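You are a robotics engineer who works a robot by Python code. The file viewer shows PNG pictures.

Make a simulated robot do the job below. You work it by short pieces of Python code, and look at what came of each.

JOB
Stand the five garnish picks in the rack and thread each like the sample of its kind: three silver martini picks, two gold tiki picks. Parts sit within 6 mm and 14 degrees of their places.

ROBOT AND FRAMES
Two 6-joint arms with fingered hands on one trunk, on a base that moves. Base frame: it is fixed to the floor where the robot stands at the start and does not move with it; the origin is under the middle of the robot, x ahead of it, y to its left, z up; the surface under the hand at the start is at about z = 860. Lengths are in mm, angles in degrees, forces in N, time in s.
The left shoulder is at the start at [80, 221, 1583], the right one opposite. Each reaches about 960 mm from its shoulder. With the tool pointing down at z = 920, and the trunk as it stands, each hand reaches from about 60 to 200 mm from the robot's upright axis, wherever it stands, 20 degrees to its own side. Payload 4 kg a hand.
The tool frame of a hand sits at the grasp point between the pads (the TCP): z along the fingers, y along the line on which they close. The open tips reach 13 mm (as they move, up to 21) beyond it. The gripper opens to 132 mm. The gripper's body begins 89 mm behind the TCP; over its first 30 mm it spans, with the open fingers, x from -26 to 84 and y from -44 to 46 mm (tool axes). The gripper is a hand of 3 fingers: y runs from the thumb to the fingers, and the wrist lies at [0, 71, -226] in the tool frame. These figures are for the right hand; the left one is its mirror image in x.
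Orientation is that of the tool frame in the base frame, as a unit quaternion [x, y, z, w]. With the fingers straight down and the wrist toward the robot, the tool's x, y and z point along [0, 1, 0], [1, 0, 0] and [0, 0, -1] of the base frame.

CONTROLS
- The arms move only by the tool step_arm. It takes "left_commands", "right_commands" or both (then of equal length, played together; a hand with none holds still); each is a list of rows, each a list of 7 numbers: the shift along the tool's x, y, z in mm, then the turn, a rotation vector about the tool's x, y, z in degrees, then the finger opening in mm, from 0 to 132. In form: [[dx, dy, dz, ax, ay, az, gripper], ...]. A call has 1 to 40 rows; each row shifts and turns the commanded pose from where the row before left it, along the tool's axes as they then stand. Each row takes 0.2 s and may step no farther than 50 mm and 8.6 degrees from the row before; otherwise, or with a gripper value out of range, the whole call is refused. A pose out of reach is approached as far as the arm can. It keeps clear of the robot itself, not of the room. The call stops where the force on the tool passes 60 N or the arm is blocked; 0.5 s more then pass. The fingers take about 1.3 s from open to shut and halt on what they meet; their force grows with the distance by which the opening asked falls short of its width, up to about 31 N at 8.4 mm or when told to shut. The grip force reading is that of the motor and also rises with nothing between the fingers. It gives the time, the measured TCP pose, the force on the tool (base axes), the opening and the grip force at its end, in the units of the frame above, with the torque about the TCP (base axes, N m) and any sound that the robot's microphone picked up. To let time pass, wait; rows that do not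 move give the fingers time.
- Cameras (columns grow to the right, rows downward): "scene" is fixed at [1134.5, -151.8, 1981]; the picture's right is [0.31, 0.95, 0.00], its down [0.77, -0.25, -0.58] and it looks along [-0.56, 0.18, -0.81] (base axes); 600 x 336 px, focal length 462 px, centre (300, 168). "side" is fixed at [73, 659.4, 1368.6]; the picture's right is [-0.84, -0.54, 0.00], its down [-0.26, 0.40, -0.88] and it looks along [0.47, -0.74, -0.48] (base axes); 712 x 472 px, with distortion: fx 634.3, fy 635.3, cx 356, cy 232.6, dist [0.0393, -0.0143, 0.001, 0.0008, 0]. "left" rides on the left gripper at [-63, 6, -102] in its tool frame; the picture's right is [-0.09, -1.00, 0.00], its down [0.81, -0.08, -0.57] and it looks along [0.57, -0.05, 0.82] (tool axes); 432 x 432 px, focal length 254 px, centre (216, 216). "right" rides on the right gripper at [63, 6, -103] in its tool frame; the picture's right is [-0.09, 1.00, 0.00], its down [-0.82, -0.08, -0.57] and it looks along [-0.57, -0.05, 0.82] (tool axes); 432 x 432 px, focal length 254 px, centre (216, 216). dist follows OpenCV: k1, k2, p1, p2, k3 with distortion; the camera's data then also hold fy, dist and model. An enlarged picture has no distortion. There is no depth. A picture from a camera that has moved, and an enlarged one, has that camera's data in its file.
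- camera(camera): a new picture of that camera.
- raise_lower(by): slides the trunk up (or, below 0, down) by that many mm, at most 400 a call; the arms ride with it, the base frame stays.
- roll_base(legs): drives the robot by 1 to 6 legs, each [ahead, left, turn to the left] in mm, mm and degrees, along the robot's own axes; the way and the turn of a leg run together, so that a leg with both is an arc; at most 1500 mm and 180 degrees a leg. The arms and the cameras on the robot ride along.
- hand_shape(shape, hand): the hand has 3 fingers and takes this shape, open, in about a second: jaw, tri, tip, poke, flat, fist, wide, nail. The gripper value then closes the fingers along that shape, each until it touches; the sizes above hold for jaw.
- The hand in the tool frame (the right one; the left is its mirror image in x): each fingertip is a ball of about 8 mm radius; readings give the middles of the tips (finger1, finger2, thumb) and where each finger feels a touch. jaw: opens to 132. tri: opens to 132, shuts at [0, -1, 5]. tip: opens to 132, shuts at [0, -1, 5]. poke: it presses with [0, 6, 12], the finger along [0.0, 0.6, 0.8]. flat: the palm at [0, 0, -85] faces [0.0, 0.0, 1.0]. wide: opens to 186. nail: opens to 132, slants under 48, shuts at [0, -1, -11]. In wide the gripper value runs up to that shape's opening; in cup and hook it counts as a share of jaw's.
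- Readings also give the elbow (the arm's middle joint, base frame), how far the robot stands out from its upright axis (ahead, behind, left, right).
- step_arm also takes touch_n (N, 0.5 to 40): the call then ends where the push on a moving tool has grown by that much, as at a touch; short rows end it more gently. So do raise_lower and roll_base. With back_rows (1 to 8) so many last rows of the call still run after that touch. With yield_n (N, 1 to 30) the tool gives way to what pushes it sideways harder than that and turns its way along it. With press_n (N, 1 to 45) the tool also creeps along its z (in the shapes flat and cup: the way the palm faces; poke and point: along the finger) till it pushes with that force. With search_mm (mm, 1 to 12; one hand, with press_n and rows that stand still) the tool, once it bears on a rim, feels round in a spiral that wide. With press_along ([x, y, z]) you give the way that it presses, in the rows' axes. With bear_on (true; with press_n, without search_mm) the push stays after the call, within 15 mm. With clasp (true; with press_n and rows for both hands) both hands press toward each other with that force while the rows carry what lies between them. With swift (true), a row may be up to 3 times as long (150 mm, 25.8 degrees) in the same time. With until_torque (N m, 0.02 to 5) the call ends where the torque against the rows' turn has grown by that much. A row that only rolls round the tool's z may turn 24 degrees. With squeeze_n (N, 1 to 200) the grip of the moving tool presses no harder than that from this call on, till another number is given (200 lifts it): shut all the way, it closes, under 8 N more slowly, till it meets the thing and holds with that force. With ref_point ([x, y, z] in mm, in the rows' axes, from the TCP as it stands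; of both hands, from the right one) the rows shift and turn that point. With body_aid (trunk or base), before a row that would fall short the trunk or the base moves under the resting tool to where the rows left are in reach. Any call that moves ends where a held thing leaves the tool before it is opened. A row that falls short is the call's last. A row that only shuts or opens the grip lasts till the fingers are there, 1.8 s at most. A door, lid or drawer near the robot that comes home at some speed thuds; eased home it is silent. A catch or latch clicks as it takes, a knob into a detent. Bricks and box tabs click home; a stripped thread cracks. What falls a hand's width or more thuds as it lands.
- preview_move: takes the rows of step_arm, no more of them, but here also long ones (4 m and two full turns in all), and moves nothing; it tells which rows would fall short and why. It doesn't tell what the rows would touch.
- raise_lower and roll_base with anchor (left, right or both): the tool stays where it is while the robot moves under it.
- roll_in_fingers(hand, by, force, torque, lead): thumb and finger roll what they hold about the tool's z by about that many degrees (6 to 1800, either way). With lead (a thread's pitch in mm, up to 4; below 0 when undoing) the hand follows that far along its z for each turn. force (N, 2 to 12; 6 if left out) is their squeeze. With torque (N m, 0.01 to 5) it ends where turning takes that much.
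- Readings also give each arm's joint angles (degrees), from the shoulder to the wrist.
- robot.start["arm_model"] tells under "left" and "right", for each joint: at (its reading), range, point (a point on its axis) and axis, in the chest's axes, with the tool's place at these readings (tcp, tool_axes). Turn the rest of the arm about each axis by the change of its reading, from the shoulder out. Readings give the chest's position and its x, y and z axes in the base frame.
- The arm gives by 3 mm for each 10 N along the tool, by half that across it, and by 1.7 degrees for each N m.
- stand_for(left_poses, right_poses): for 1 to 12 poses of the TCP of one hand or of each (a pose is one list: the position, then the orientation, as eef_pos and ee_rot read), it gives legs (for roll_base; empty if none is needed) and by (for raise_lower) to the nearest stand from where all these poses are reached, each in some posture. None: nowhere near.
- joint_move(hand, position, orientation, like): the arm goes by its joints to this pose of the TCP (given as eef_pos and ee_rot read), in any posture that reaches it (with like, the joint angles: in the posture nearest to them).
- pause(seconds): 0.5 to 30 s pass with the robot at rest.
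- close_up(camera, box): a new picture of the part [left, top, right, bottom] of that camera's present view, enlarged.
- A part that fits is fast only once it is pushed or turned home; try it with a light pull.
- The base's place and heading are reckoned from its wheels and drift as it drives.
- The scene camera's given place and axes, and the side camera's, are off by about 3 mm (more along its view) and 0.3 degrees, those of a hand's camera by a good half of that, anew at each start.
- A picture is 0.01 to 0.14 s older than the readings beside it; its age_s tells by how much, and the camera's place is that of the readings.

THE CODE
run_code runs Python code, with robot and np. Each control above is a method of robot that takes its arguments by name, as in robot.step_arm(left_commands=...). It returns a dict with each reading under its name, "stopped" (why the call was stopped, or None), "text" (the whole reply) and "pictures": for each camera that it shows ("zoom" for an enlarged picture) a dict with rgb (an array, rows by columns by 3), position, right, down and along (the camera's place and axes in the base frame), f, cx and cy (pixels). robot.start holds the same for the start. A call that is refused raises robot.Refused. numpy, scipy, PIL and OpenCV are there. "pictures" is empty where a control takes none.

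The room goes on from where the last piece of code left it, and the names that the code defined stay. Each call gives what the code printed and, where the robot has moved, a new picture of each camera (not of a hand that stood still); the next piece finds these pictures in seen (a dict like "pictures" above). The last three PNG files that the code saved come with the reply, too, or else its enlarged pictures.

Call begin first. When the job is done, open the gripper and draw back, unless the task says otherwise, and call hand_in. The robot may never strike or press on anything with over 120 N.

Request:
begin()

```text
The code runs in /workdir/runs/start0.
clock: 0.0
left_eef_pos: [728.2, 221.0, 1118.7]
left_ee_rot: [0.685, 0.685, 0.175, 0.174]
left_wrist_force: [0.6, 0.2, 0.4]
left_torque: [0.0, -0.01, -0.01]
left_gripper_width: 132.0
left_grasp_force: 0.1
left_shape: jaw
left_fingertips: [[-12.5, 74.2, 5.3], [11.7, 73.7, 4.6], [-0.5, -74.8, 3.8]]
left_joint angles: [0.0, 37.1, 0.0, 67.1, 0.0, -115.4, 0.0]
left_elbow: [338.3, 218.5, 1305.7]
right_eef_pos: [661.9, -8.7, 1118.0]
right_ee_rot: [0.707, 0.707, -0.001, 0.002]
right_wrist_force: [-0.1, -1.1, 0.0]
right_torque: [-0.01, -0.02, 0.0]
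right_gripper_width: 131.9
right_grasp_force: 0.0
right_shape: jaw
right_fingertips: [[12.0, 74.1, 4.9], [-12.1, 74.1, 4.7], [-0.2, -75.1, 3.4]]
right_joint angles: [-18.1, 64.9, 0.0, 12.3, 12.7, -115.1, 19.5]
right_elbow: [419.3, -108.0, 1457.5]
trunk travel left (down, up): [-836.0, 4.0]
robot x, y, heading: [2.7, -1.3, -0.0]
stands out: [807.0, 290.0, 294.0, 310.0]
chest position: [5.9, 0.9, 1583.6]
chest axes: [[1.0, 0.0, -0.0039], [0.0, 1.0, -0.0006], [0.0039, 0.0006, 1.0]]
at 0 s; pictures: scene, right, left, side
```

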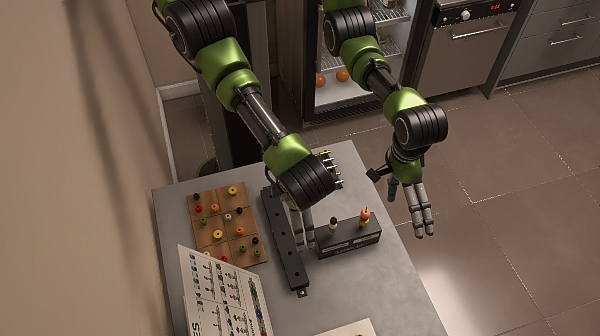

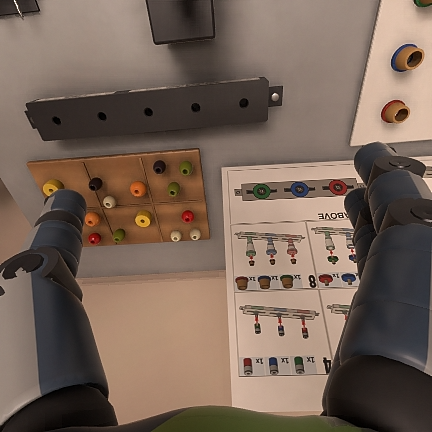

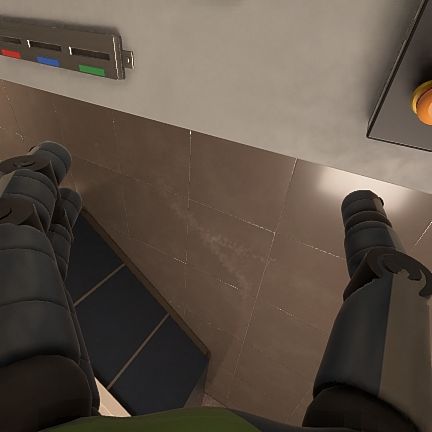

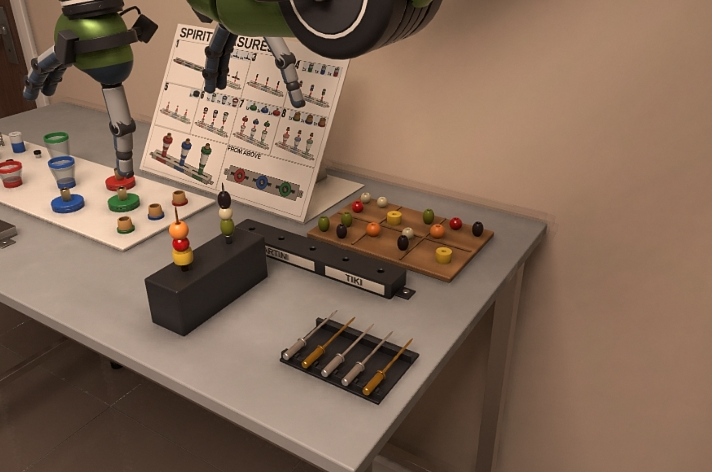

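```python
from PIL import Image
import os
print(os.getcwd())
def save(p,name):
    Image.fromarray(np.asarray(p['rgb']).astype('uint8')).save(name)
r=robot.close_up(camera='side',box=[140,170,290,340]); z1=r['pictures']['zoom']; save(z1,'a.png')
print({k:v for k,v in z1.items() if k!='rgb'}, z1['rgb'].shape)
r=robot.close_up(camera='side',box=[270,295,430,415]); z2=r['pictures']['zoom']; save(z2,'b.png')
r=robot.close_up(camera='side',box=[230,175,510,315]); z3=r['pictures']['zoom']; save(z3,'c.png')
print(robot.start.keys())
print(robot.start['arm_model'])
```

```text
/workdir/runs/start0
{'position': array([  73. ,  659.4, 1368.6]), 'right': array([-0.8443, -0.5358,  0.    ]), 'down': array([-0.2565,  0.4042, -0.878 ]), 'along': array([ 0.4704, -0.7413, -0.4787]), 'f': 1776.8, 'cx': 749.7, 'cy': 174.9, 'age_s': 0.112} (475, 712, 3)
dict_keys(['stopped', 'text', 'clock', 'left_eef_pos', 'left_ee_rot', 'left_wrist_force', 'left_torque', 'left_gripper_width', 'left_grasp_force', 'left_shape', 'left_fingertips', 'left_joint angles', 'left_elbow', 'right_eef_pos', 'right_ee_rot', 'right_wrist_force', 'right_torque', 'right_gripper_width', 'right_grasp_force', 'right_shape', 'right_fingertips', 'right_joint angles', 'right_elbow', 'trunk travel left (down, up)', 'robot x, y, heading', 'stands out', 'chest position', 'chest axes', 'pictures', 'arm_model'])
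{'left': {'at': [0.0, 37.08, 0.0, 67.08, 0.0, -115.35, 0.0], 'range': [[-107.0, 107.0], [-66.0, 124.0], [0.0, 0.0], [2.0, 147.0], [-164.0, 164.0], [-115.0, 115.0], [-172.0, 172.0]], 'point': [[73.4, 219.8, 104.2], [73.8, 219.8, 0.6], [142.0, 219.9, -88.9], [331.2, 220.0, -274.7], [446.7, 220.0, -284.3], [672.0, 220.0, -226.5], [658.6, 220.0, -295.2]], 'axis': [[-0.0039, -0.0006, 1.0], [0.0, -1.0, -0.0006], [0.0, 0.0, 0.0], [0.0, -1.0, -0.0006], [-0.9686, 0.0002, -0.2484], [0.0, -1.0, -0.0006], [0.1902, -0.0006, 0.9817]], 'slides': [False, False, False, False, False, False, False], 'tcp': [719.6, 220.1, -458.1], 'tool_axes': [[0.0, 1.0, 0.0006], [0.8743, -0.0003, 0.4853], [0.4853, 0.0005, -0.8743]]}, 'right': {'at': [-18.08, 64.89, 0.0, 12.32, 12.68, -115.12, 19.53], 'range': [[-107.0, 107.0], [-66.0, 124.0], [0.0, 0.0], [2.0, 147.0], [-164.0, 164.0], [-115.0, 115.0], [-172.0, 172.0]], 'point': [[73.4, -221.9, 103.9], [73.8, -221.8, 0.3], [170.8, -190.2, -47.0], [412.4, -111.4, -123.1], [506.1, -80.8, -183.9], [721.9, -10.4, -234.5], [677.2, -10.4, -288.4]], 'axis': [[0.0039, 0.0006, -1.0], [0.3104, -0.9506, 0.0006], [0.0, 0.0, 0.0], [0.3104, -0.9506, 0.0006], [0.9279, 0.3028, -0.2175], [0.2575, -0.9424, -0.2137], [-0.6381, 0.0002, -0.7699]], 'slides': [False, False, False, False, False, False, False], 'tcp': [652.5, -10.3, -460.5], 'tool_axes': [[-0.0001, 1.0, 0.0004], [1.0, 0.0001, 0.006], [0.006, 0.0004, -1.0]]}}
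at 0 s; pictures: a.png, b.png, c.png
```

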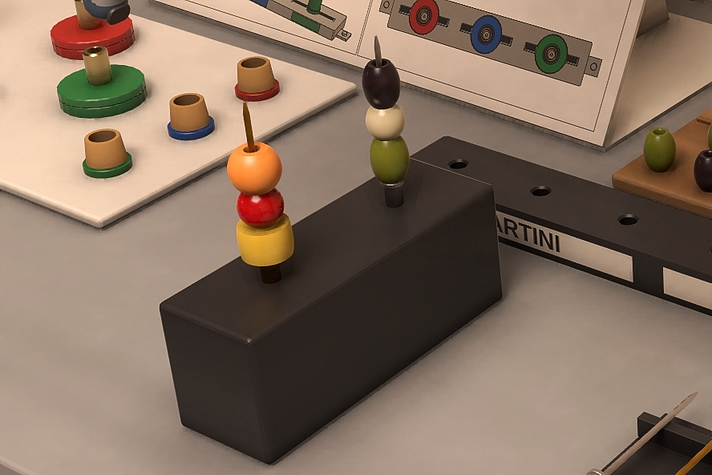

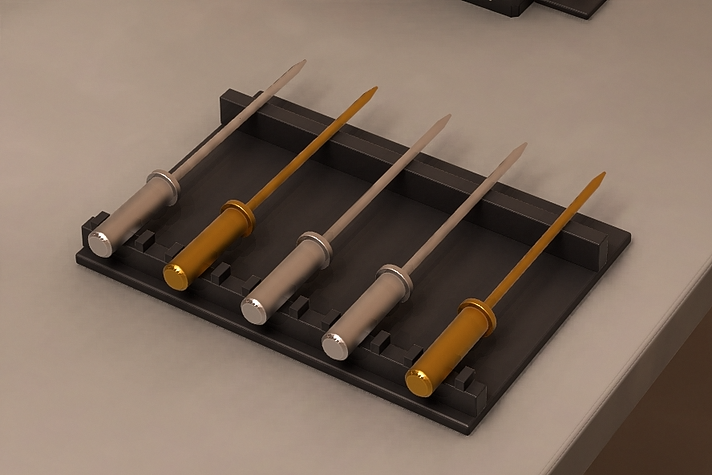

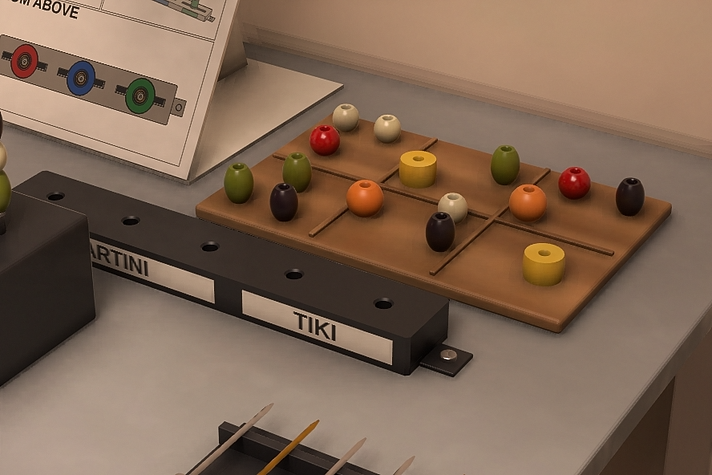

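```python
from scipy.spatial.transform import Rotation as Rot
import cv2
def ray(p,u,v):
    if 'dist' in p and p['dist'] is not None:
        K=np.array([[p['f'],0,p['cx']],[0,p.get('fy',p['f']),p['cy']],[0,0,1]])
        x,y=cv2.undistortPoints(np.array([[[u,v]]],float),K,np.array(p['dist'],float))[0,0]
    else:
        x=(u-p['cx'])/p['f']; y=(v-p['cy'])/p['f']
    d=np.array(p['right'])*x+np.array(p['down'])*y+np.array(p['along'])
    return np.array(p['position'],float), d/np.linalg.norm(d)
def onz(p,u,v,z):
    o,d=ray(p,u,v); return o+d*(z-o[2])/d[2]
def tri(obs):
    A=np.zeros((3,3));b=np.zeros(3); rs=[ray(*o) for o in obs]
    for o,d in rs:
        M=np.eye(3)-np.outer(d,d);A+=M;b+=M@o
    X=np.linalg.solve(A,b)
    return X,[float(np.linalg.norm(np.cross(X-o,d))) for o,d in rs]
def proj(p,X):
    v=np.array(X,float)-np.array(p['position']); z=v@np.array(p['along'])
    return np.array([p['cx']+p['f']*(v@np.array(p['right']))/z, p['cy']+p['f']*(v@np.array(p['down']))/z])
def zoom(cam,box,name=None):
    z=robot.close_up(camera=cam,box=[int(b) for b in box])['pictures']['zoom']
    if name: save(z,name)
    return z
np.set_printoptions(precision=1,suppress=True)
S0=robot.start['pictures']
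for k,p in S0.items(): print(k,{a:v for a,v in p.items() if a!='rgb'})
zs1=zoom('scene',[175,170,325,305],'a.png')
zs2=zoom('scene',[295,135,400,270],'b.png')
zr1=zoom('right',[10,60,290,260],'c.png')
```

```text
scene {'position': array([1134.5, -151.8, 1981. ]), 'right': array([0.3, 1. , 0. ]), 'down': array([ 0.8, -0.2, -0.6]), 'along': array([-0.6,  0.2, -0.8]), 'f': 461.6, 'cx': 300.0, 'cy': 168.0, 'age_s': 0.099}
right {'position': array([ 668.1,   53.4, 1220.2]), 'right': array([ 1. , -0.1, -0. ]), 'down': array([-0.1, -0.8,  0.6]), 'along': array([-0.1, -0.6, -0.8]), 'f': 253.8, 'cx': 216.0, 'cy': 216.0, 'age_s': 0.121}
left {'position': array([ 686.2,  159. , 1212.6]), 'right': array([-0.9, -0.1, -0.5]), 'down': array([-0.3,  0.8,  0.5]), 'along': array([ 0.3,  0.6, -0.7]), 'f': 253.8, 'cx': 216.0, 'cy': 216.0, 'age_s': 0.124}
side {'position': array([  73. ,  659.4, 1368.6]), 'right': array([-0.8, -0.5,  0. ]), 'down': array([-0.3,  0.4, -0.9]), 'along': array([ 0.5, -0.7, -0.5]), 'f': 634.3, 'cx': 356.0, 'cy': 232.6, 'fy': 635.3, 'dist': array([ 0., -0.,  0.,  0.,  0.]), 'model': 'radial', 'age_s': 0.112}
at 0 s; pictures: a.png, b.png, c.png
```

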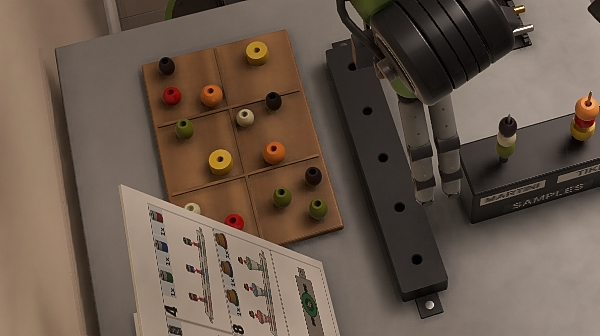

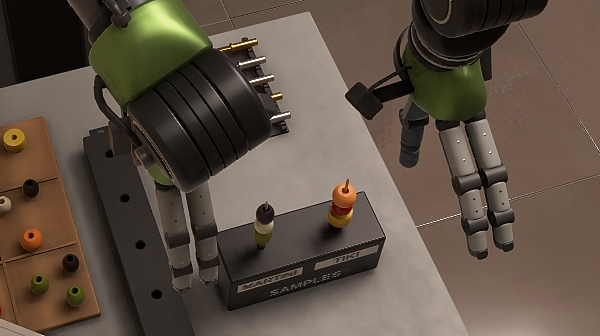

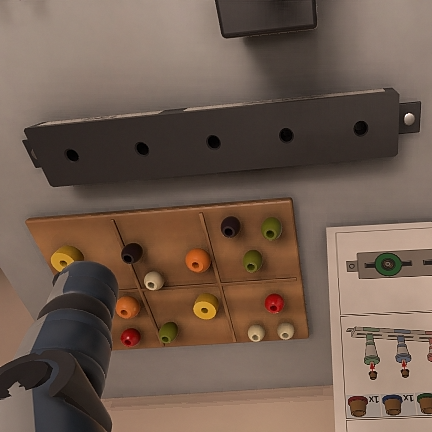

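```python
hs=[(383,303),(294,274),(209,246),(130,220),(56,196)]
hc=[(352,66),(367,111),(383,157),(399,207),(417,259)]
hr=[(72,155),(142,148),(213,142),(286,135),(360,128)]
for a,b,c in zip(hs,hc,hr):
    X,e=tri([(z3,*a),(zs1,*b),(zr1,*c)]); print('hole',X,np.round(e,1), tri([(z3,*a),(zs1,*b)])[0])
G={ 'y1':((544,265),(257,53),(67,258)),
 'k1':((440,232),(273,101),(131,253)),
 'w1':((453,207),(245,117),(153,280)),
 'o1':((365,198),(274,153),(198,260)),
 'k2':((284,202),(313,175),(230,227)),
 'g1':((239,183),(318,209),(271,229)),
 'g2':((297,172),(282,197),(253,261)),
 'y2':((418,169),(220,162),(206,306)),
 'r1':((325,140),(234,223),(274,303)),
 'o2':((527,202),(211,96),(128,307)),
 'r2':((574,183),(172,96),(131,337)),
 'g3':((505,164),(184,129),(168,332)),
 'k3':((629,196),(167,65),None),
 'w2':((387,128),(192,211),(256,333)),
 'w3':((345,117),None,(286,331))}
G0={}
for k,(a,b,c) in G.items():
    obs=[(p,*q) for p,q in ((z3,a),(zs1,b),(zr1,c)) if q]
    X,e=tri(obs); G0[k]=X; print(k,X,np.round(e,1))
print('sample tiki tip',tri([(z1,245,102),(zs2,348,179)]))
print('sample mart tip',tri([(z1,376,36),(zs2,266,202)]))
print('sample box corner',tri([(z1,161,303),(zs2,385,236)]), tri([(z1,255,340),(zs2,363,192)]))
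print('pick butt',tri([(z2,419,383),(zs2,257,42)]), tri([(z2,100,244),(zs2,291,115)]))
```

```text
hole [455.6 -14.9 885.1] [3.3 4.6 1.4] [455.5 -15.7 885.3]
hole [515.7 -14.9 884.6] [3.2 4.2 1.2] [515.8 -15.8 884.7]
hole [575.5 -14.7 885.4] [3.9 4.1 0.4] [575.7 -15.  885.4]
hole [635.6 -15.1 884.8] [4.  4.1 0.7] [636.  -15.6 884.8]
hole [695.1 -15.  884.4] [3.9 3.5 0.6] [695.6 -15.1 884.4]
y1 [ 401.4 -112.   878.1] [3.3 5.  2.3]
k1 [ 470.  -109.7  881.5] [3.9 4.5 1.5]
w1 [ 479.6 -143.4  879.9] [3.3 4.6 2.1]
o1 [ 532.4 -123.8  880.4] [3.6 4.2 1.4]
k2 [571.8 -90.7 881.8] [4.2 4.4 0.5]
g1 [610.3 -95.9 881.9] [4.  3.6 1. ]
g2 [ 586.6 -128.1  882.4] [3.9 4.2 0.8]
y2 [ 525.  -180.8  878.6] [4.2 4.9 1.6]
r1 [ 598.9 -182.   879.9] [4.  4.3 1.1]
o2 [ 442.4 -173.5  880.8] [3.6 4.6 2.1]
r2 [ 429.  -215.1  879.7] [3.5 4.5 1.8]
g3 [ 475.8 -209.5  883. ] [3.9 4.8 2.3]
k3 [ 390.1 -213.7  883.5] [4.3 4.3]
w2 [ 572.4 -220.8  880.1] [4.1 4.3 1.2]
w3 [ 607.1 -216.7  881.5] [1.8 1.8]
sample tiki tip (array([ 637.9,  180.5, 1020.6]), [3.2372101171001093, 3.237210117099953])
sample mart tip (array([ 638.1,   95.8, 1020.8]), [3.6227051758623343, 3.6227051758623823])
sample box corner (array([664.9, 222.5, 928.5]), [3.588400195783367, 3.5884001957834233]) (array([608.4, 220.8, 927.4]), [2.32498293777842, 2.324982937778366])
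pick butt (array([349.4, 198.8, 875.6]), [2.5419461393808924, 2.541946139381048]) (array([461.9, 199.7, 875.6]), [2.1986747380557503, 2.1986747380556957])
at 0 s; pictures: none, as the robot has not moved
```

```python
import time
AM=robot.start['arm_model']
from scipy.optimize import least_squares
def fk(hand,q,full=False):
    m=AM[hand]; R=np.eye(3); t=np.zeros(3); pts=[]
    for i in range(7):
        a=np.array(m['axis'][i]); p=np.array(m['point'][i])
        pts.append(R@p+t)
        if np.linalg.norm(a)<.5: continue
        Ri=Rot.from_rotvec(a/np.linalg.norm(a)*np.radians(q[i]-m['at'][i])).as_matrix()
        t=R@(p-Ri@p)+t; R=R@Ri
    P=R@np.array(m['tcp'])+t; Rt=R@np.array(m['tool_axes']).T
    return (P,Rt,np.array(pts)) if full else (P,Rt)
IDX=[0,1,3,4,5,6]
def ik(hand,P,R,chest,q0=None,n=12,seed=0):
    m=AM[hand]; lo=np.array([m['range'][i][0] for i in IDX]); hi=np.array([m['range'][i][1] for i in IDX])
    Pc=np.array(P)-np.array(chest)
    def res(x):
        q=np.zeros(7);q[IDX]=x; p,r=fk(hand,q)
        return np.r_[p-Pc, 300*Rot.from_matrix(r@R.T).as_rotvec()]
    rng=np.random.default_rng(seed); sols=[]
    starts=[np.clip(np.array(q0)[IDX],lo+.1,hi-.1)] if q0 is not None else [lo+(hi-lo)*(.15+.7*rng.random(6)) for _ in range(n)]
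    for s in starts:
        r=least_squares(res,s,bounds=(lo,hi),max_nfev=40)
        if np.linalg.norm(r.fun)<1.5:
            q=np.zeros(7);q[IDX]=r.x
            if not any(np.abs(q-z).max()<3 for z in sols): sols.append(q)
    return sols
print(fk('right',robot.start['right_joint angles']))
sc=S0['scene']; sd=S0['side']
print('card top near',tri([(sc,178,244),(sd,352,26)]))
print('card bottom near',onz(sd,303,222,860), 'far', onz(sd,137,175,860))
print('card back', onz(sd,365,184,860))
print('table corner',onz(sd,547,224,860),onz(sd,372,462,860),onz(sc,152,189,860),onz(sc,351,141,860))
for uv in [(605,172),(526,142),(450,114),(377,86),(305,60)]: print('tip',onz(z2,*uv,875.6))
for uv in [(419,383),(335,347),(253,311),(176,277),(100,244)]: print('butt',onz(z2,*uv,875.6))
for uv in [(477,316),(394,283),(314,249),(238,217),(163,187)]: print('collar',onz(z2,*uv,875.6))
```

```text
(array([ 652.4,  -10. , -460.5]), array([[-0.,  1.,  0.],
       [ 1.,  0.,  0.],
       [ 0.,  0., -1.]]))
card top near (array([ 668.5, -257.8, 1160.7]), [5.262872921759217, 5.262872921759172])
card bottom near [ 670.6 -111.4  860. ] far [1071.6  -96.6  860. ]
card back [ 663.8 -304.3  860. ]
table corner [ 313.5 -329.4  860. ] [301.9 268.8 860. ] [ 306. -336.  860.] [315.6 278.7 860. ]
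tip [351.2  89.6 875.6]
tip [379.6  89.5 875.6]
tip [407.6  89.9 875.6]
tip [435.6  89.7 875.6]
tip [463.7  90.2 875.6]
butt [350.8 201.2 875.6]
butt [378.7 201.5 875.6]
butt [407.1 201.5 875.6]
butt [434.8 201.4 875.6]
butt [463.  201.6 875.6]
collar [351.2 168.6 875.6]
collar [379.1 169.2 875.6]
collar [407.5 169.1 875.6]
collar [435.4 169.  875.6]
collar [463.4 169.6 875.6]
at 0 s; pictures: none, as the robot has not moved
```

```python
def Rdown(yaw,lean=0,pitch=0):
    # yaw: direction of tool y (deg from +x); lean about tool y ; pitch about tool x
    R0=np.array([[0,1,0],[1,0,0],[0,0,-1]],float).T
    return Rot.from_euler('z',yaw,degrees=True).as_matrix()@R0@Rot.from_euler('y',lean,degrees=True).as_matrix()@Rot.from_euler('x',pitch,degrees=True).as_matrix()
t0=time.time()
for cz in (1583,1400,1250):
  for yaw in (0,45,90,135,180,-135,-90,-45):
    s=''
    for P in ([400,-215,885],[610,-95,885],[695,-15,1000],[455,-15,905]):
        so=ik('right',P,Rdown(yaw),[6,1,cz],n=4)
        s+=' | '+(' ; '.join(str(np.round(q[IDX]).astype(int)) for q in so[:1]) or '-')
    print(cz,yaw,s)
print(time.time()-t0)
```

```text
1583 0  | - | - | - | -
1583 45  | - | - | - | [ -31   21   55  -10 -115  -15]
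1583 90  | [-13  -6  86 141  91 107] | - | - | [-36  15  64 148 103 126]
1583 135  | [-12 -14  93 142  61  70] | [-20  27  42 137  58  85] | [-24  48  25 138  64  85] | [-38   6  76 140  80  90]
1583 180  | - | [-15  19  55 163  36  25] | [-21  35  49 162  48  28] | [-34  -1  84 153  52  45]
1583 -135  | [   9  -14   94 -143   59  -68] | [ -9  21  52  33 -44 126] | [-15  36  48  24 -50 140] | [-26  -2  85  17 -46 153]
1583 -90  | [  12   -7   87 -141   90 -105] | [  -6   34   30 -136   67 -103] | - | [ -20    4   79 -140   72  -79]
1583 -45  | - | - | - | -
1400 0  | - | - | - | -
1400 45  | - | - | - | -
1400 90  | [-13  -7 117 137 114  86] | [-20  30  69 140 110 100] | [-24  55  42 141 111 104] | -
1400 135  | [-12 -15 125 147  86  52] | [-20  21  83 144  86  62] | [-24  43  65 143  92  63] | [-38   7 106 139 103  70]
1400 180  | - | - | - | [-34   0 114 159  80  31]
1400 -135  | [   9  -15  125 -148   85  -50] | [  -9   17   89 -157   73  -36] | [ -15   37   76 -161   78  -28] | [-26  -1 115  13 -76 162]
1400 -90  | [  12   -7  118 -137  113  -85] | [  -6   24   78 -140   96  -78] | [ -12   45   62 -141   95  -70] | [ -20    5  108 -143   96  -60]
1400 -45  | - | - | - | -
1250 0  | - | - | - | -
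1250 45  | - | - | - | -
1250 90  | - | - | - | -
1250 135  | [-12  -2 142 145 111  35] | [-20  28  98 143 104  49] | [-24  53  73 141 106  52] | -
1250 180  | - | - | - | [-34  12 127 158 104  22]
1250 -135  | [   9   -2  142 -146  110  -34] | [  -9   25  103 -158   94  -28] | [-15  48  83  19 -95 158] | [ -26   12  129   13 -102  168]
1250 -90  | - | [  -6   31   93 -136  112  -63] | [ -12   54   70   42 -109  122] | [ -20   16  122   42 -115  136]
1250 -45  | - | - | - | -
9.90847897529602
at 0 s; pictures: none, as the robot has not moved
```

```python
def show(hand,P,R,cz=1583,n=8):
    so=ik(hand,P,R,[6,1,cz],n=n)
    return ' ; '.join(str(np.round(q[IDX]).astype(int)) for q in so) or '-'
for cz in (1583,1450):
  print('== cz',cz)
  for hand in ('right','left'):
    for P in ([351,180,876],[463,180,876]):
        print(hand,'grasp180',P,show(hand,P,Rdown(180,-35),cz))
    for yaw in (-120,-90,-60):
        for P in ([695,-15,900],[455,-15,900]):
            print(hand,'ins',yaw,P,show(hand,P,Rdown(yaw,55),cz))
```

```text
== cz 1583
right grasp180 [351, 180, 876] [-54  -2  73 -36 -26 -87] ; [-54  -2  73 144  26  93]
right grasp180 [463, 180, 876] [ -41   11   57  -17  -18 -112] ; [-41  11  57 163  18  68]
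right ins -120 [695, -15, 900] -
right ins -120 [455, -15, 900] [-53  -6  71 101  34  30] ; [ -53   -6   71  -79  -34 -150]
right ins -90 [695, -15, 900] [-17  26  26 -73  26 172] ; [-17  26  28 105 -26  -6]
right ins -90 [455, -15, 900] [-36 -15  79  85  -9  25] ; [ -36  -15   79  -95    9 -155]
right ins -60 [695, -15, 900] -
right ins -60 [455, -15, 900] [-12 -12  77  74 -57  10] ; [ -12  -12   77 -106   57 -170]
left grasp180 [351, 180, 876] [-41 -13  84 125  67  49] ; [ -41  -13   84  -55  -67 -131]
left grasp180 [463, 180, 876] [-29   1  70 125  57  42] ; [ -29    1   70  -55  -57 -138]
left ins -120 [695, -15, 900] -
left ins -120 [455, -15, 900] [-49  -9  74 -73 -58 -10] ; [-49  -9  74 107  58 170]
left ins -90 [695, -15, 900] -
left ins -90 [455, -15, 900] [-58   5  59 -60 -90   5]
left ins -60 [695, -15, 900] -
left ins -60 [455, -15, 900] [-57  34  12 -41 -98  34] ; [ -57   34   12  139   98 -146]
== cz 1450
right grasp180 [351, 180, 876] [ -54   -7  101  -21  -47 -105] ; [-54  -7 101 159  47  75]
right grasp180 [463, 180, 876] [ -41    5   88   -8  -42 -123]
right ins -120 [695, -15, 900] [-30  17  67 -32 -24 150] ; [-30  17  67 148  24 -30]
right ins -120 [455, -15, 900] [-53 -13 101 128  44  -4]
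right ins -90 [695, -15, 900] [-17  11  74  48 -35  59] ; [ -17   11   74 -132   35 -121]
right ins -90 [455, -15, 900] [-36 -22 108  23 -25  89] ; [ -36  -22  108 -157   25  -91]
right ins -60 [695, -15, 900] [ -6  19  64  65 -69  27] ; [  -6   19   64 -115   69 -153]
right ins -60 [455, -15, 900] [-12 -19 106  62 -65  34] ; [ -12  -19  106 -118   65 -146]
left grasp180 [351, 180, 876] [-41 -18 111 130  80  31]
left grasp180 [463, 180, 876] [-29  -4  98 133  72  22]
left ins -120 [695, -15, 900] [-26  14  71 -57 -45 -45] ; [-26  14  71 123  45 135]
left ins -120 [455, -15, 900] [-49 -16 104 -62 -66 -34] ; [-49 -16 104 118  66 146]
left ins -90 [695, -15, 900] [-36  26  53 -65 -77 -18] ; [-36  26  53 115  77 162]
left ins -90 [455, -15, 900] [ -58   -3   92  -63 -102  -17] ; [-58  -3  92 117 102 163]
left ins -60 [695, -15, 900] -
left ins -60 [455, -15, 900] -
at 0 s; pictures: none, as the robot has not moved
```

```python
from scipy.spatial.transform import Slerp
ST=dict(robot.start); GRIP={'left':132,'right':132}
def upd(r):
    global ST
    for k,v in r.items():
        if k!='pictures': ST[k]=v
    if r.get('stopped'): print('STOPPED:',r['stopped'])
    return r
def pose(hand='right'):
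    return np.array(ST[hand+'_eef_pos'],float), Rot.from_quat(ST[hand+'_ee_rot']).as_matrix()
def mkrows(P0,R0,wps,g,step=30,astep=6):
    rows=[];P,R=P0,R0
    for w in wps:
        P1=np.array(w[0],float) if w[0] is not None else P; R1=w[1] if w[1] is not None else R
        rv=Rot.from_matrix(R.T@R1).as_rotvec()
        n=int(max(1,np.ceil(np.linalg.norm(P1-P)/step-1e-6),np.ceil(np.degrees(np.linalg.norm(rv))/astep-1e-6)))
        for i in range(n):
            Ri=R@Rot.from_rotvec(rv*i/n).as_matrix()
            rows.append([*map(float,Ri.T@(P1-P)/n),*map(float,np.degrees(rv)/n),float(g)])
        P,R=P1,R1
    return rows
def status(hand='right'):
    P,R=pose(hand)
    print(hand,'P',P,'z',np.round(R[:,2],2).tolist(),'q',np.round(ST[hand+'_joint angles']).astype(int).tolist(),'F',ST[hand+'_wrist_force'],'w',ST[hand+'_gripper_width'],'gf',ST[hand+'_grasp_force'],'chest',ST['chest position'],'t',ST['clock'])
def path(wps,hand='right',g=None,step=30,astep=6,hold=0,quiet=False,**kw):
    if g is not None: GRIP[hand]=g
    P,R=pose(hand); rows=mkrows(P,R,wps,GRIP[hand],step,astep)+[[0,0,0,0,0,0,float(GRIP[hand])]]*hold
    for i in range(0,len(rows),40):
        r=upd(robot.step_arm(**{hand+'_commands':rows[i:i+40]},**kw))
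        if r.get('stopped'): break
    if not quiet: status(hand)
    return r
def move(P=None,R=None,hand='right',**kw): return path([(P,R)],hand,**kw)
def preview(wps,hand='right',step=30,astep=6):
    P,R=pose(hand); rows=mkrows(P,R,wps,GRIP[hand],step,astep)
    print(robot.preview_move(**{hand+'_commands':rows[:40]})['text'])
RL=Rdown(0,0,0)
Pl,Rl=pose('left')
Rl2=Rot.from_euler('z',15,degrees=True).as_matrix()@Rot.from_euler('y',-25,degrees=True).as_matrix()@Rl
print(Rl2[:,2],show('left',[760,400,1480],Rl2))
preview([([760,400,1480],Rl2)],'left')
```

```text
[ 0.8  0.2 -0.6] -
left hand would fall short: row 1, 2, 3, 4, 5, 6, 7, 8, 9, 10, 11, 13 (row 1: joint 5 at its end (1 is at the shoulder); short by 20.0 mm and 1.0 degrees; no clear posture reaches the last pose from here; it does with the base -100.0 mm ahead and 0.0 to the left; it does with the tool turned by [18.0, -17.0, 17.0] degrees about the base axes; with body_aid the robot looks for a place from which the rows are in reach)
left fingertips at the last pose, as now bent (base frame): [[808.0, 401.0, 1538.0], [802.0, 425.0, 1538.0], [719.0, 390.0, 1419.0]]
at 0 s; pictures: scene, side
```

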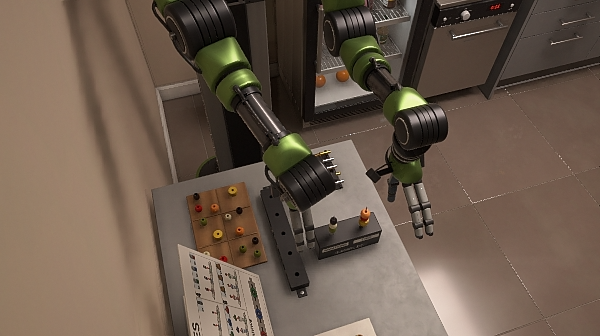

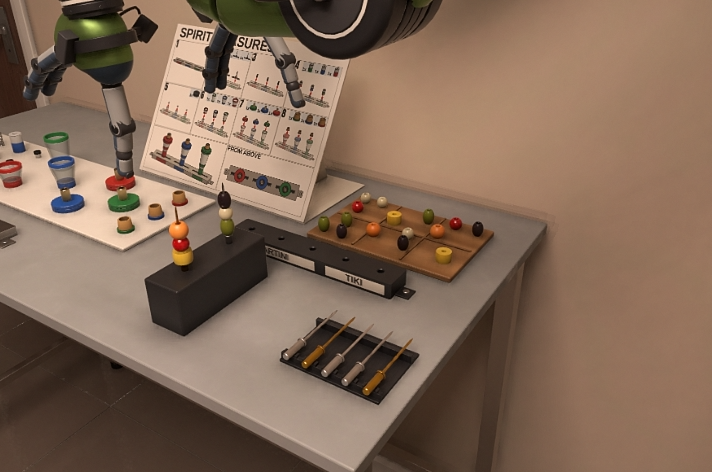

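```python
def chestT():
    return np.array(ST['chest position'],float), np.array(ST['chest axes'],float).T
def fkb(hand,q,full=False):
    c,Rc=chestT(); o=fk(hand,q,True)
    return (c+Rc@o[0],Rc@o[1],c+o[2]@Rc.T) if full else (c+Rc@o[0],Rc@o[1])
def jwps(hand,qt,n=12):
    q0=np.array(ST[hand+'_joint angles'],float); qt=np.array(qt,float)
    out=[]
    for s in np.linspace(0,1,n+1)[1:]:
        P,R=fkb(hand,q0+(qt-q0)*s); out.append((P,Rot.from_matrix(R).as_matrix()))
    return out
print(fkb('left',ST['left_joint angles'])[0],fkb('right',ST['right_joint angles'])[0])
w=jwps('left',[14,68,0,62,0,-105,0],12)
for p,_ in w: print(p)
preview(w,'left',step=48,astep=8)
```

```text
[ 723.7  220.7 1122.9] [ 656.5   -9.3 1120.6]
[ 745.9  234.3 1150.2]
[ 766.5  248.7 1178.6]
[ 785.7  263.9 1208.1]
[ 803.1  279.8 1238.5]
[ 818.9  296.2 1269.9]
[ 833.   313.2 1302.1]
[ 845.2  330.6 1335.1]
[ 855.6  348.3 1368.8]
[ 864.2  366.1 1403.2]
[ 870.8  384.1 1438.2]
[ 875.4  402.  1473.8]
[ 878.2  419.8 1509.8]
every row is in reach
left fingertips at the last pose, as now bent (base frame): [[914.0, 417.0, 1576.0], [908.0, 440.0, 1576.0], [849.0, 413.0, 1442.0]]
at 0 s; pictures: scene, side
```

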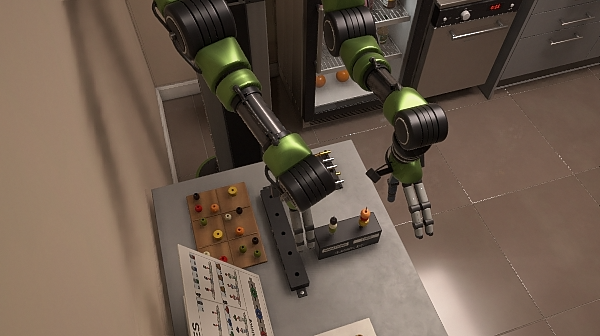

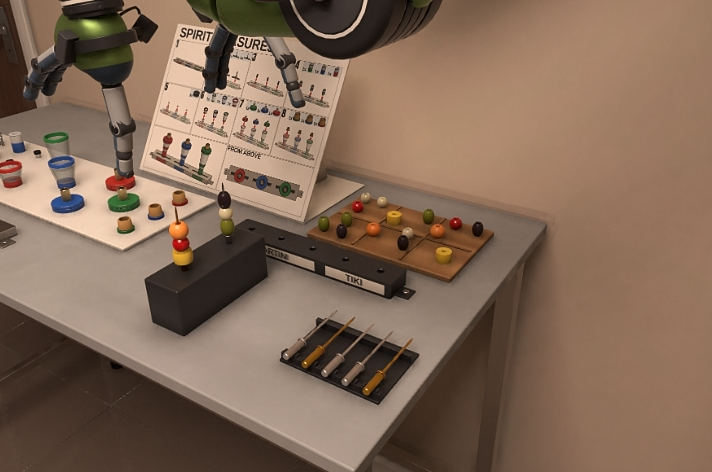

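```python
path(w,'left',step=48,astep=8)
def iknear(P,R,q0=None,hand='right'):
    c,Rc=chestT()
    q0=ST[hand+'_joint angles'] if q0 is None else q0
    s=ik(hand,Rc.T@(np.array(P,float)-c),Rc.T@R,[0,0,0],q0=q0)
    return s[0] if s else None
qt=iknear([480,40,1150],Rdown(135,0),[-40,10,0,90,-30,-90,-110]); print(qt)
w=jwps('right',qt,20)
for p,r in w: print(p,np.round(r[:,2],2).tolist(),p+r@np.array([63,6,-103]))
```

```text
left P [ 875.2  420.5 1511.7] z [0.88, 0.22, -0.42] q [14, 67, 0, 65, 0, -107, 0] F [0.3, 0.0, 0.3] w 132.0 gf 0.2 chest [6.0, 0.3, 1581.4] t 3.9
[ -41.7   18.3    0.   101.7  -43.2 -110.5 -112.6]
[ 661.9    3.7 1112.2] [0.05, 0.04, -1.0] [ 655.1   62.5 1217.6]
[ 665.7   17.5 1108. ] [0.09, 0.09, -0.99] [ 646.9   71.1 1214.7]
[ 667.2   31.  1104.8] [0.12, 0.13, -0.98] [ 637.6   78.3 1212. ]
[ 666.6   43.8 1102.6] [0.14, 0.17, -0.98] [ 627.2   84.  1209.6]
[ 663.9   55.8 1101.2] [0.15, 0.21, -0.97] [ 615.9   88.3 1207.3]
[ 659.1   66.6 1100.5] [0.16, 0.24, -0.96] [ 604.1   91.1 1205.4]
[ 652.5   76.2 1100.5] [0.15, 0.27, -0.95] [ 591.7   92.3 1203.7]
[ 644.2   84.3 1100.9] [0.14, 0.29, -0.95] [ 579.1   92.1 1202.5]
[ 634.3   90.7 1101.9] [0.13, 0.31, -0.94] [ 566.3   90.5 1201.8]
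[ 623.2   95.5 1103.3] [0.11, 0.32, -0.94] [ 553.5   87.4 1201.7]
[ 611.    98.4 1105.1] [0.09, 0.32, -0.94] [ 540.7   83.1 1202.3]
[ 597.8   99.4 1107.5] [0.07, 0.31, -0.95] [ 528.    77.6 1203.7]
[ 584.    98.5 1110.3] [0.05, 0.29, -0.96] [ 515.5   70.9 1206. ]
[ 569.6   95.7 1113.7] [0.03, 0.27, -0.96] [ 503.2   63.2 1209.3]
[ 554.9   90.9 1117.8] [0.02, 0.24, -0.97] [ 491.    54.5 1213.7]
[ 540.    84.2 1122.5] [0.01, 0.2, -0.98] [ 479.    45.  1219.2]
[ 525.    75.7 1128. ] [-0.0, 0.16, -0.99] [ 467.    34.7 1225.8]
[ 509.9   65.5 1134.4] [-0.01, 0.11, -0.99] [ 455.1   23.7 1233.7]
[ 494.9   53.5 1141.7] [-0.0, 0.06, -1.0] [ 443.2   12.  1242.8]
[ 480.   40. 1150.] [0.0, -0.0, -1.0] [ 431.2   -0.3 1253. ]
at 4 s; pictures: scene, left, side
```

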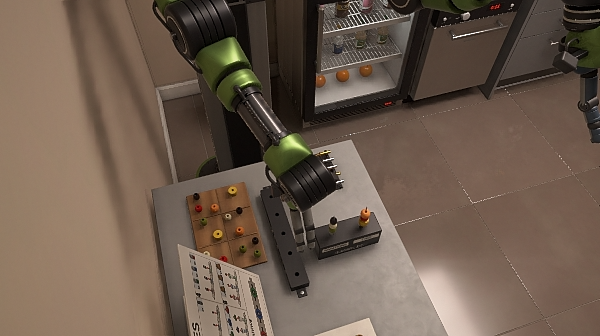

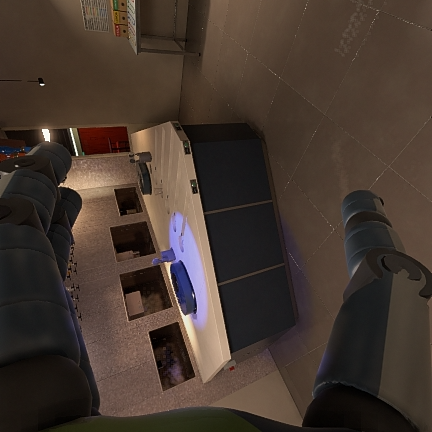

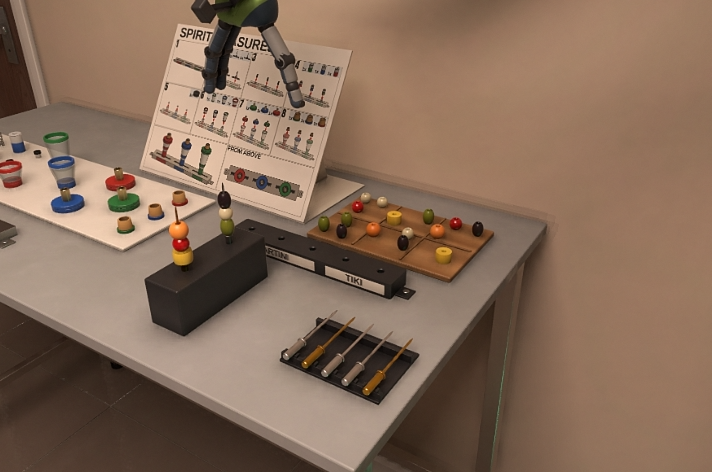

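```python
path(w,'right',step=48,astep=8.4)
move([460,60,1020],Rdown(100,0))
for sh in ('tri','tip','nail','jaw'):
    r=upd(robot.hand_shape(shape=sh,hand='right'))
    for g in (60,30,16,0):
        r=move(g=g,hold=0,quiet=True)
        print(sh,g,ST['right_gripper_width'],ST['right_fingertips'],ST['right_grasp_force'])
        if g==16:
            c=proj(S0['side'],pose()[0]+[0,0,40])
            globals()['im_'+sh]=(zoom('side',[c[0]-75,c[1]-50,c[0]+75,c[1]+50])['rgb'],robot.camera(camera='right')['pictures']['right']['rgb'])
def sheet(ims,name,cols=2,h=400):
    ims=[cv2.resize(np.asarray(i).astype('uint8'),(int(i.shape[1]*h/i.shape[0]),h),interpolation=cv2.INTER_AREA if i.shape[0]>h else cv2.INTER_CUBIC) for i in ims]
    W=max(i.shape[1] for i in ims); rows=(len(ims)+cols-1)//cols
    S=np.zeros((rows*h,cols*W,3),'uint8')
    for k,i in enumerate(ims): S[(k//cols)*h:(k//cols+1)*h,(k%cols)*W:(k%cols)*W+i.shape[1]]=i
    Image.fromarray(S).save(name)
sheet([globals()['im_'+s][0] for s in ('tri','tip','nail','jaw')],'a.png')
sheet([globals()['im_'+s][1] for s in ('tri','tip','nail','jaw')],'b.png',h=432)
```

```text
right P [ 662.9    3.9 1112.9] z [0.04, 0.04, -1.0] q [-19, 70, 0, 1, 9, -107, 11] F [-0.1, 0.4, -0.7] w 131.9 gf 0.1 chest [6.3, 2.6, 1583.9] t 4.7
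right P [ 662.     7.4 1110.4] z [0.04, 0.04, -1.0] q [-20, 71, 0, 0, 8, -106, 9] F [-0.8, -0.6, -0.2] w 131.9 gf 0.1 chest [6.3, 2.6, 1583.9] t 5.5
tri 60 57.5 [[11.7, 37.3, 4.8], [-11.4, 36.9, 4.9], [-0.4, -37.8, 3.5]] 0.0
tri 30 30.9 [[11.5, 23.2, 4.6], [-12.0, 23.1, 5.2], [0.8, -23.9, 3.1]] 0.0
tri 16 14.4 [[12.3, 14.8, 5.7], [-12.5, 15.7, 4.9], [-0.2, -16.0, 4.1]] 0.1
tri 0 0.1 [[12.3, -0.6, 2.9], [-11.9, -0.4, 3.4], [0.1, 1.7, -0.4]] 31.1
tip 60 59.0 [[12.3, 38.2, 6.2], [-11.4, 38.0, 5.9], [-0.1, -39.0, 4.4]] 0.0
tip 30 29.5 [[12.0, 21.9, 5.0], [-12.4, 22.4, 4.9], [0.8, -23.9, 3.9]] 0.1
tip 16 14.4 [[12.0, 14.5, 4.3], [-11.9, 13.6, 5.4], [-0.5, -13.6, 2.6]] 0.0
tip 0 0.0 [[12.6, -0.2, 1.4], [-12.1, 0.0, 1.8], [-0.2, 1.7, -1.2]] 31.1
nail 60 60.6 [[12.5, 33.9, -2.8], [-11.7, 34.3, -0.9], [0.3, -34.2, -4.4]] 0.0
nail 30 29.1 [[12.0, 21.6, -11.2], [-12.2, 22.5, -10.3], [-0.1, -22.6, -12.3]] 0.1
nail 16 16.2 [[11.7, 15.7, -11.1], [-11.5, 16.4, -11.6], [-0.2, -16.7, -12.5]] 0.1
nail 0 0.0 [[11.2, 2.1, -13.8], [-12.5, 2.4, -14.6], [-0.5, 0.3, -17.9]] 30.9
jaw 60 59.3 [[11.8, 36.5, 4.9], [-12.2, 37.9, 4.7], [-0.4, -39.3, 3.6]] 0.1
jaw 30 30.6 [[11.6, 21.2, 5.4], [-12.0, 22.3, 4.9], [0.2, -23.2, 4.4]] 0.1
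jaw 16 15.1 [[12.4, 15.0, 5.4], [-11.7, 14.6, 5.3], [0.1, -16.0, 3.6]] 0.1
jaw 0 0.2 [[11.8, 0.0, 2.7], [-11.5, 0.0, 2.7], [0.2, 0.8, 0.6]] 30.7
at 33 s; pictures: scene, right, side, a.png, b.png
```

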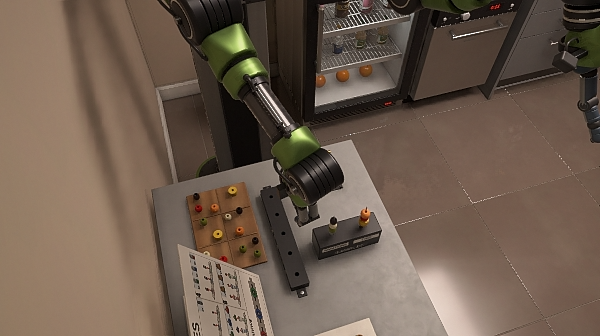

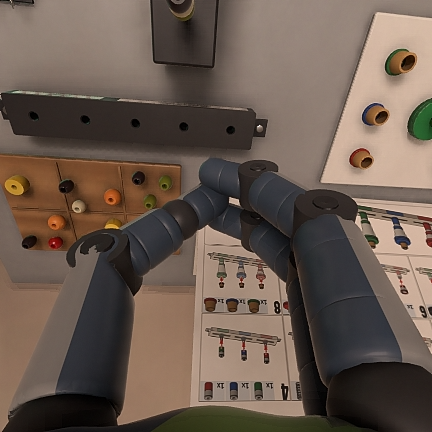

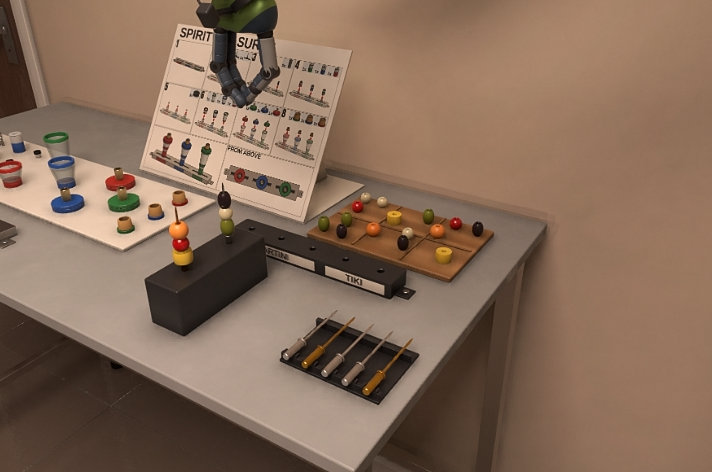

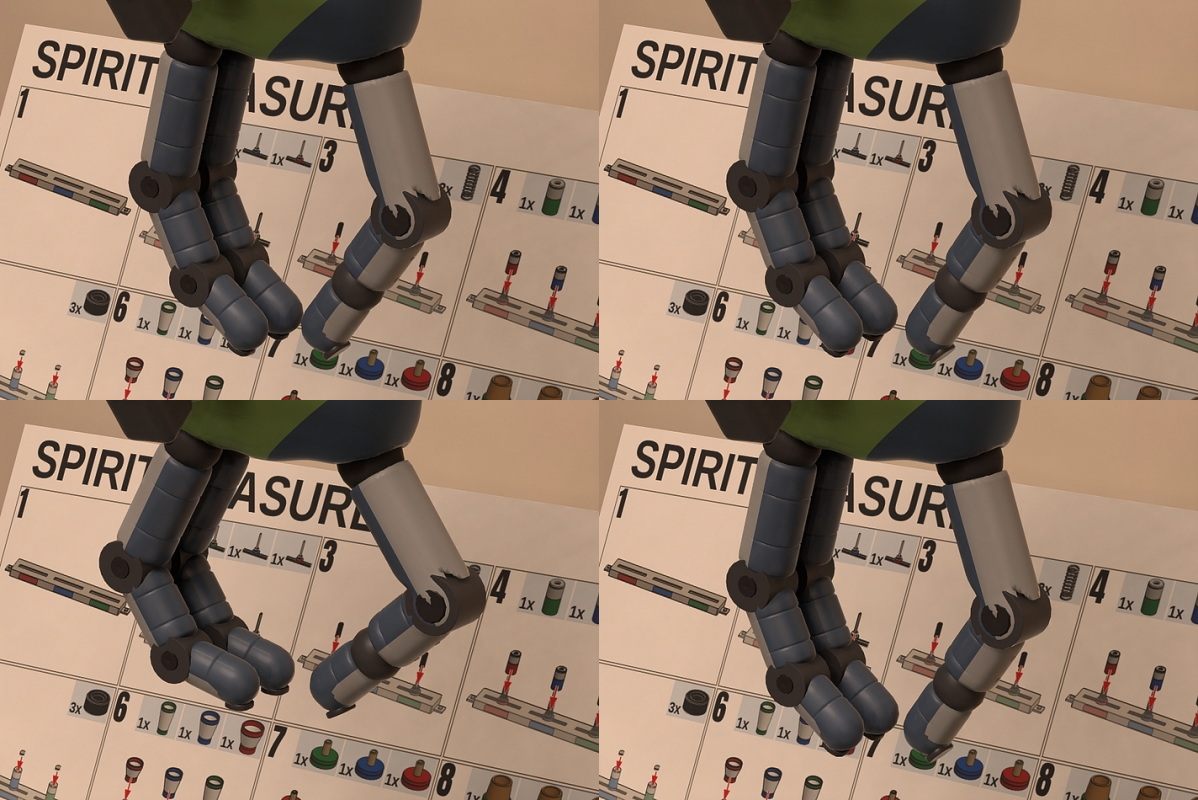

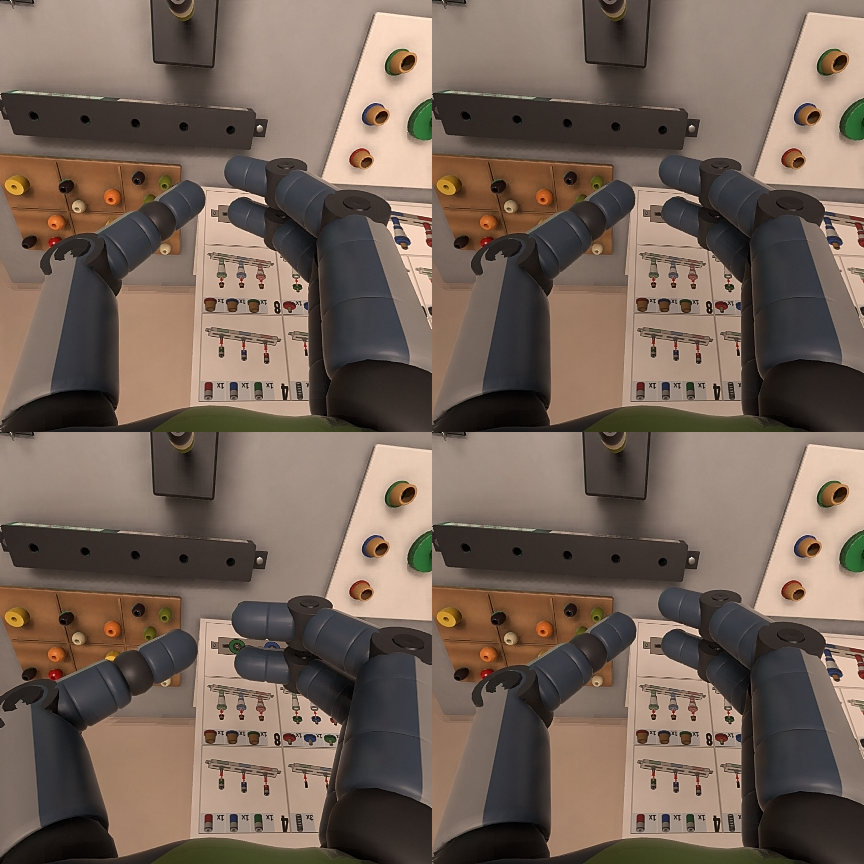

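```python
def jwps(hand,qt,n=12):
    q0=np.array(ST[hand+'_joint angles'],float); qt=np.array(qt,float)
    Pm,Rm=pose(hand); P0,R0=fkb(hand,q0); R0=Rot.from_matrix(R0).as_matrix()
    out=[]
    for s in np.linspace(0,1,n+1)[1:]:
        P,R=fkb(hand,q0+(qt-q0)*s); out.append((P+Pm-P0,Rot.from_matrix(R).as_matrix()@R0.T@Rm))
    return out
class Short(Exception): pass
def path(wps,hand='right',g=None,step=30,astep=6,hold=0,quiet=False,check=True,**kw):
    if g is not None: GRIP[hand]=g
    P,R=pose(hand); rows=mkrows(P,R,wps,GRIP[hand],step,astep)+[[0,0,0,0,0,0,float(GRIP[hand])]]*hold
    for i in range(0,len(rows),40):
        r=upd(robot.step_arm(**{hand+'_commands':rows[i:i+40]},**kw))
        if r.get('stopped'): break
    if not quiet: status(hand)
    Pt=[w[0] for w in wps if w[0] is not None]
    if check and Pt and not kw.get('touch_n') and not kw.get('press_n'):
        e=np.linalg.norm(pose(hand)[0]-np.array(Pt[-1]))
        if e>8 or r.get('stopped'):
            print(r['text']); raise Short('off by %.1f'%e)
    return r
GRIP['right']=40
q1=[-24,48,0,45,0,-108,-10]
w=jwps('right',q1,8)
for p,r in w: print(p,np.round(r[:,2],2).tolist())
preview(w,step=48,astep=8)
```

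```text
[ 672.8   17.  1105.7] [0.09, 0.07, -0.99]
[ 681.5   26.2 1101.8] [0.13, 0.1, -0.99]
[ 688.5   35.  1099.2] [0.17, 0.13, -0.98]
[ 693.7   43.3 1097.6] [0.21, 0.16, -0.97]
[ 697.2   51.  1097.2] [0.24, 0.18, -0.95]
[ 699.    58.1 1097.8] [0.27, 0.21, -0.94]
[ 699.1   64.6 1099.4] [0.3, 0.24, -0.92]
[ 697.5   70.3 1102.1] [0.33, 0.27, -0.9]
every row is in reach
right fingertips at the last pose, as now bent (base frame): [[683.0, 78.0, 1099.0], [697.0, 58.0, 1098.0], [690.0, 68.0, 1102.0]]
at 33 s; pictures: scene, side
```

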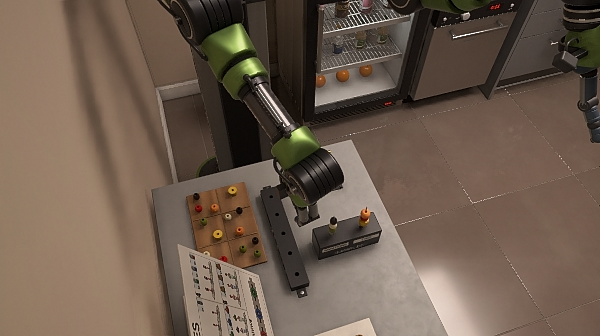

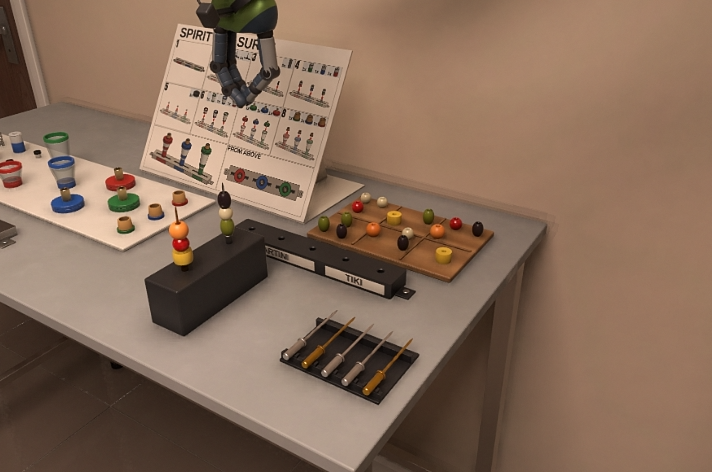

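```python
r=path(w,step=48,astep=8); print(r['text'])
qt=iknear([480,40,1120],Rdown(135,0),[-40,10,0,90,-30,-90,-110]); print(qt)
w=jwps('right',qt,18)
print(min(p[2] for p,_ in w))
preview(w,step=48,astep=8.4)
```

```text
right P [ 689.    66.9 1100.9] z [0.32, 0.27, -0.91] q [-24, 46, 0, 48, 0, -110, -10] F [0.6, -0.3, -0.3] w 40.2 gf 0.1 chest [6.0, 1.7, 1583.6] t 35.6
clock: 35.6
left_eef_pos: [875.2, 420.2, 1511.6]
left_ee_rot: [0.521, 0.664, 0.423, 0.33]
left_wrist_force: [0.4, -0.3, 0.4]
left_torque: [0.01, 0.04, -0.01]
left_gripper_width: 132.0
left_grasp_force: 0.1
left_shape: jaw
left_fingertips: [[-12.5, 74.2, 5.3], [11.7, 73.7, 4.6], [-0.5, -74.8, 3.8]]
left_joint angles: [14.0, 67.1, 0.0, 65.3, -0.1, -107.2, -0.1]
left_elbow: [430.0, 308.3, 1471.6]
right_eef_pos: [689.0, 66.9, 1100.9]
right_ee_rot: [0.464, 0.859, 0.199, 0.078]
right_wrist_force: [0.6, -0.3, -0.3]
right_torque: [-0.02, -0.02, 0.0]
right_gripper_width: 40.2
right_grasp_force: 0.1
right_shape: jaw
right_fingertips: [[11.4, 27.6, 4.7], [-11.6, 28.2, 4.1], [0.5, -29.9, 4.7]]
right_joint angles: [-24.0, 46.2, 0.0, 48.0, 0.0, -109.6, -10.3]
right_elbow: [347.8, -98.9, 1352.0]
right joints allow a turn about the tool's z of: [180.0, -160.0]
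trunk travel left (down, up): [-836.0, 4.0]
robot x, y, heading: [2.7, -1.3, -0.0]
stands out: [925.0, 290.0, 449.0, 314.0]
chest position: [6.0, 1.7, 1583.6]
chest axes: [[1.0, 0.0, -0.004], [0.0, 1.0, -0.0012], [0.004, 0.0012, 1.0]]
Traceback (most recent call last):
  File "code12", line 2, in <module>
    r=path(w,step=48,astep=8); print(r['text'])
  File "code11", line 21, in path
    print(r['text']); raise Short('off by %.1f'%e)
                      ^^^^^^^^^^^^^^^^^^^^^^^^^^^^
Short: off by 9.3
at 36 s; pictures: scene, right, side
```

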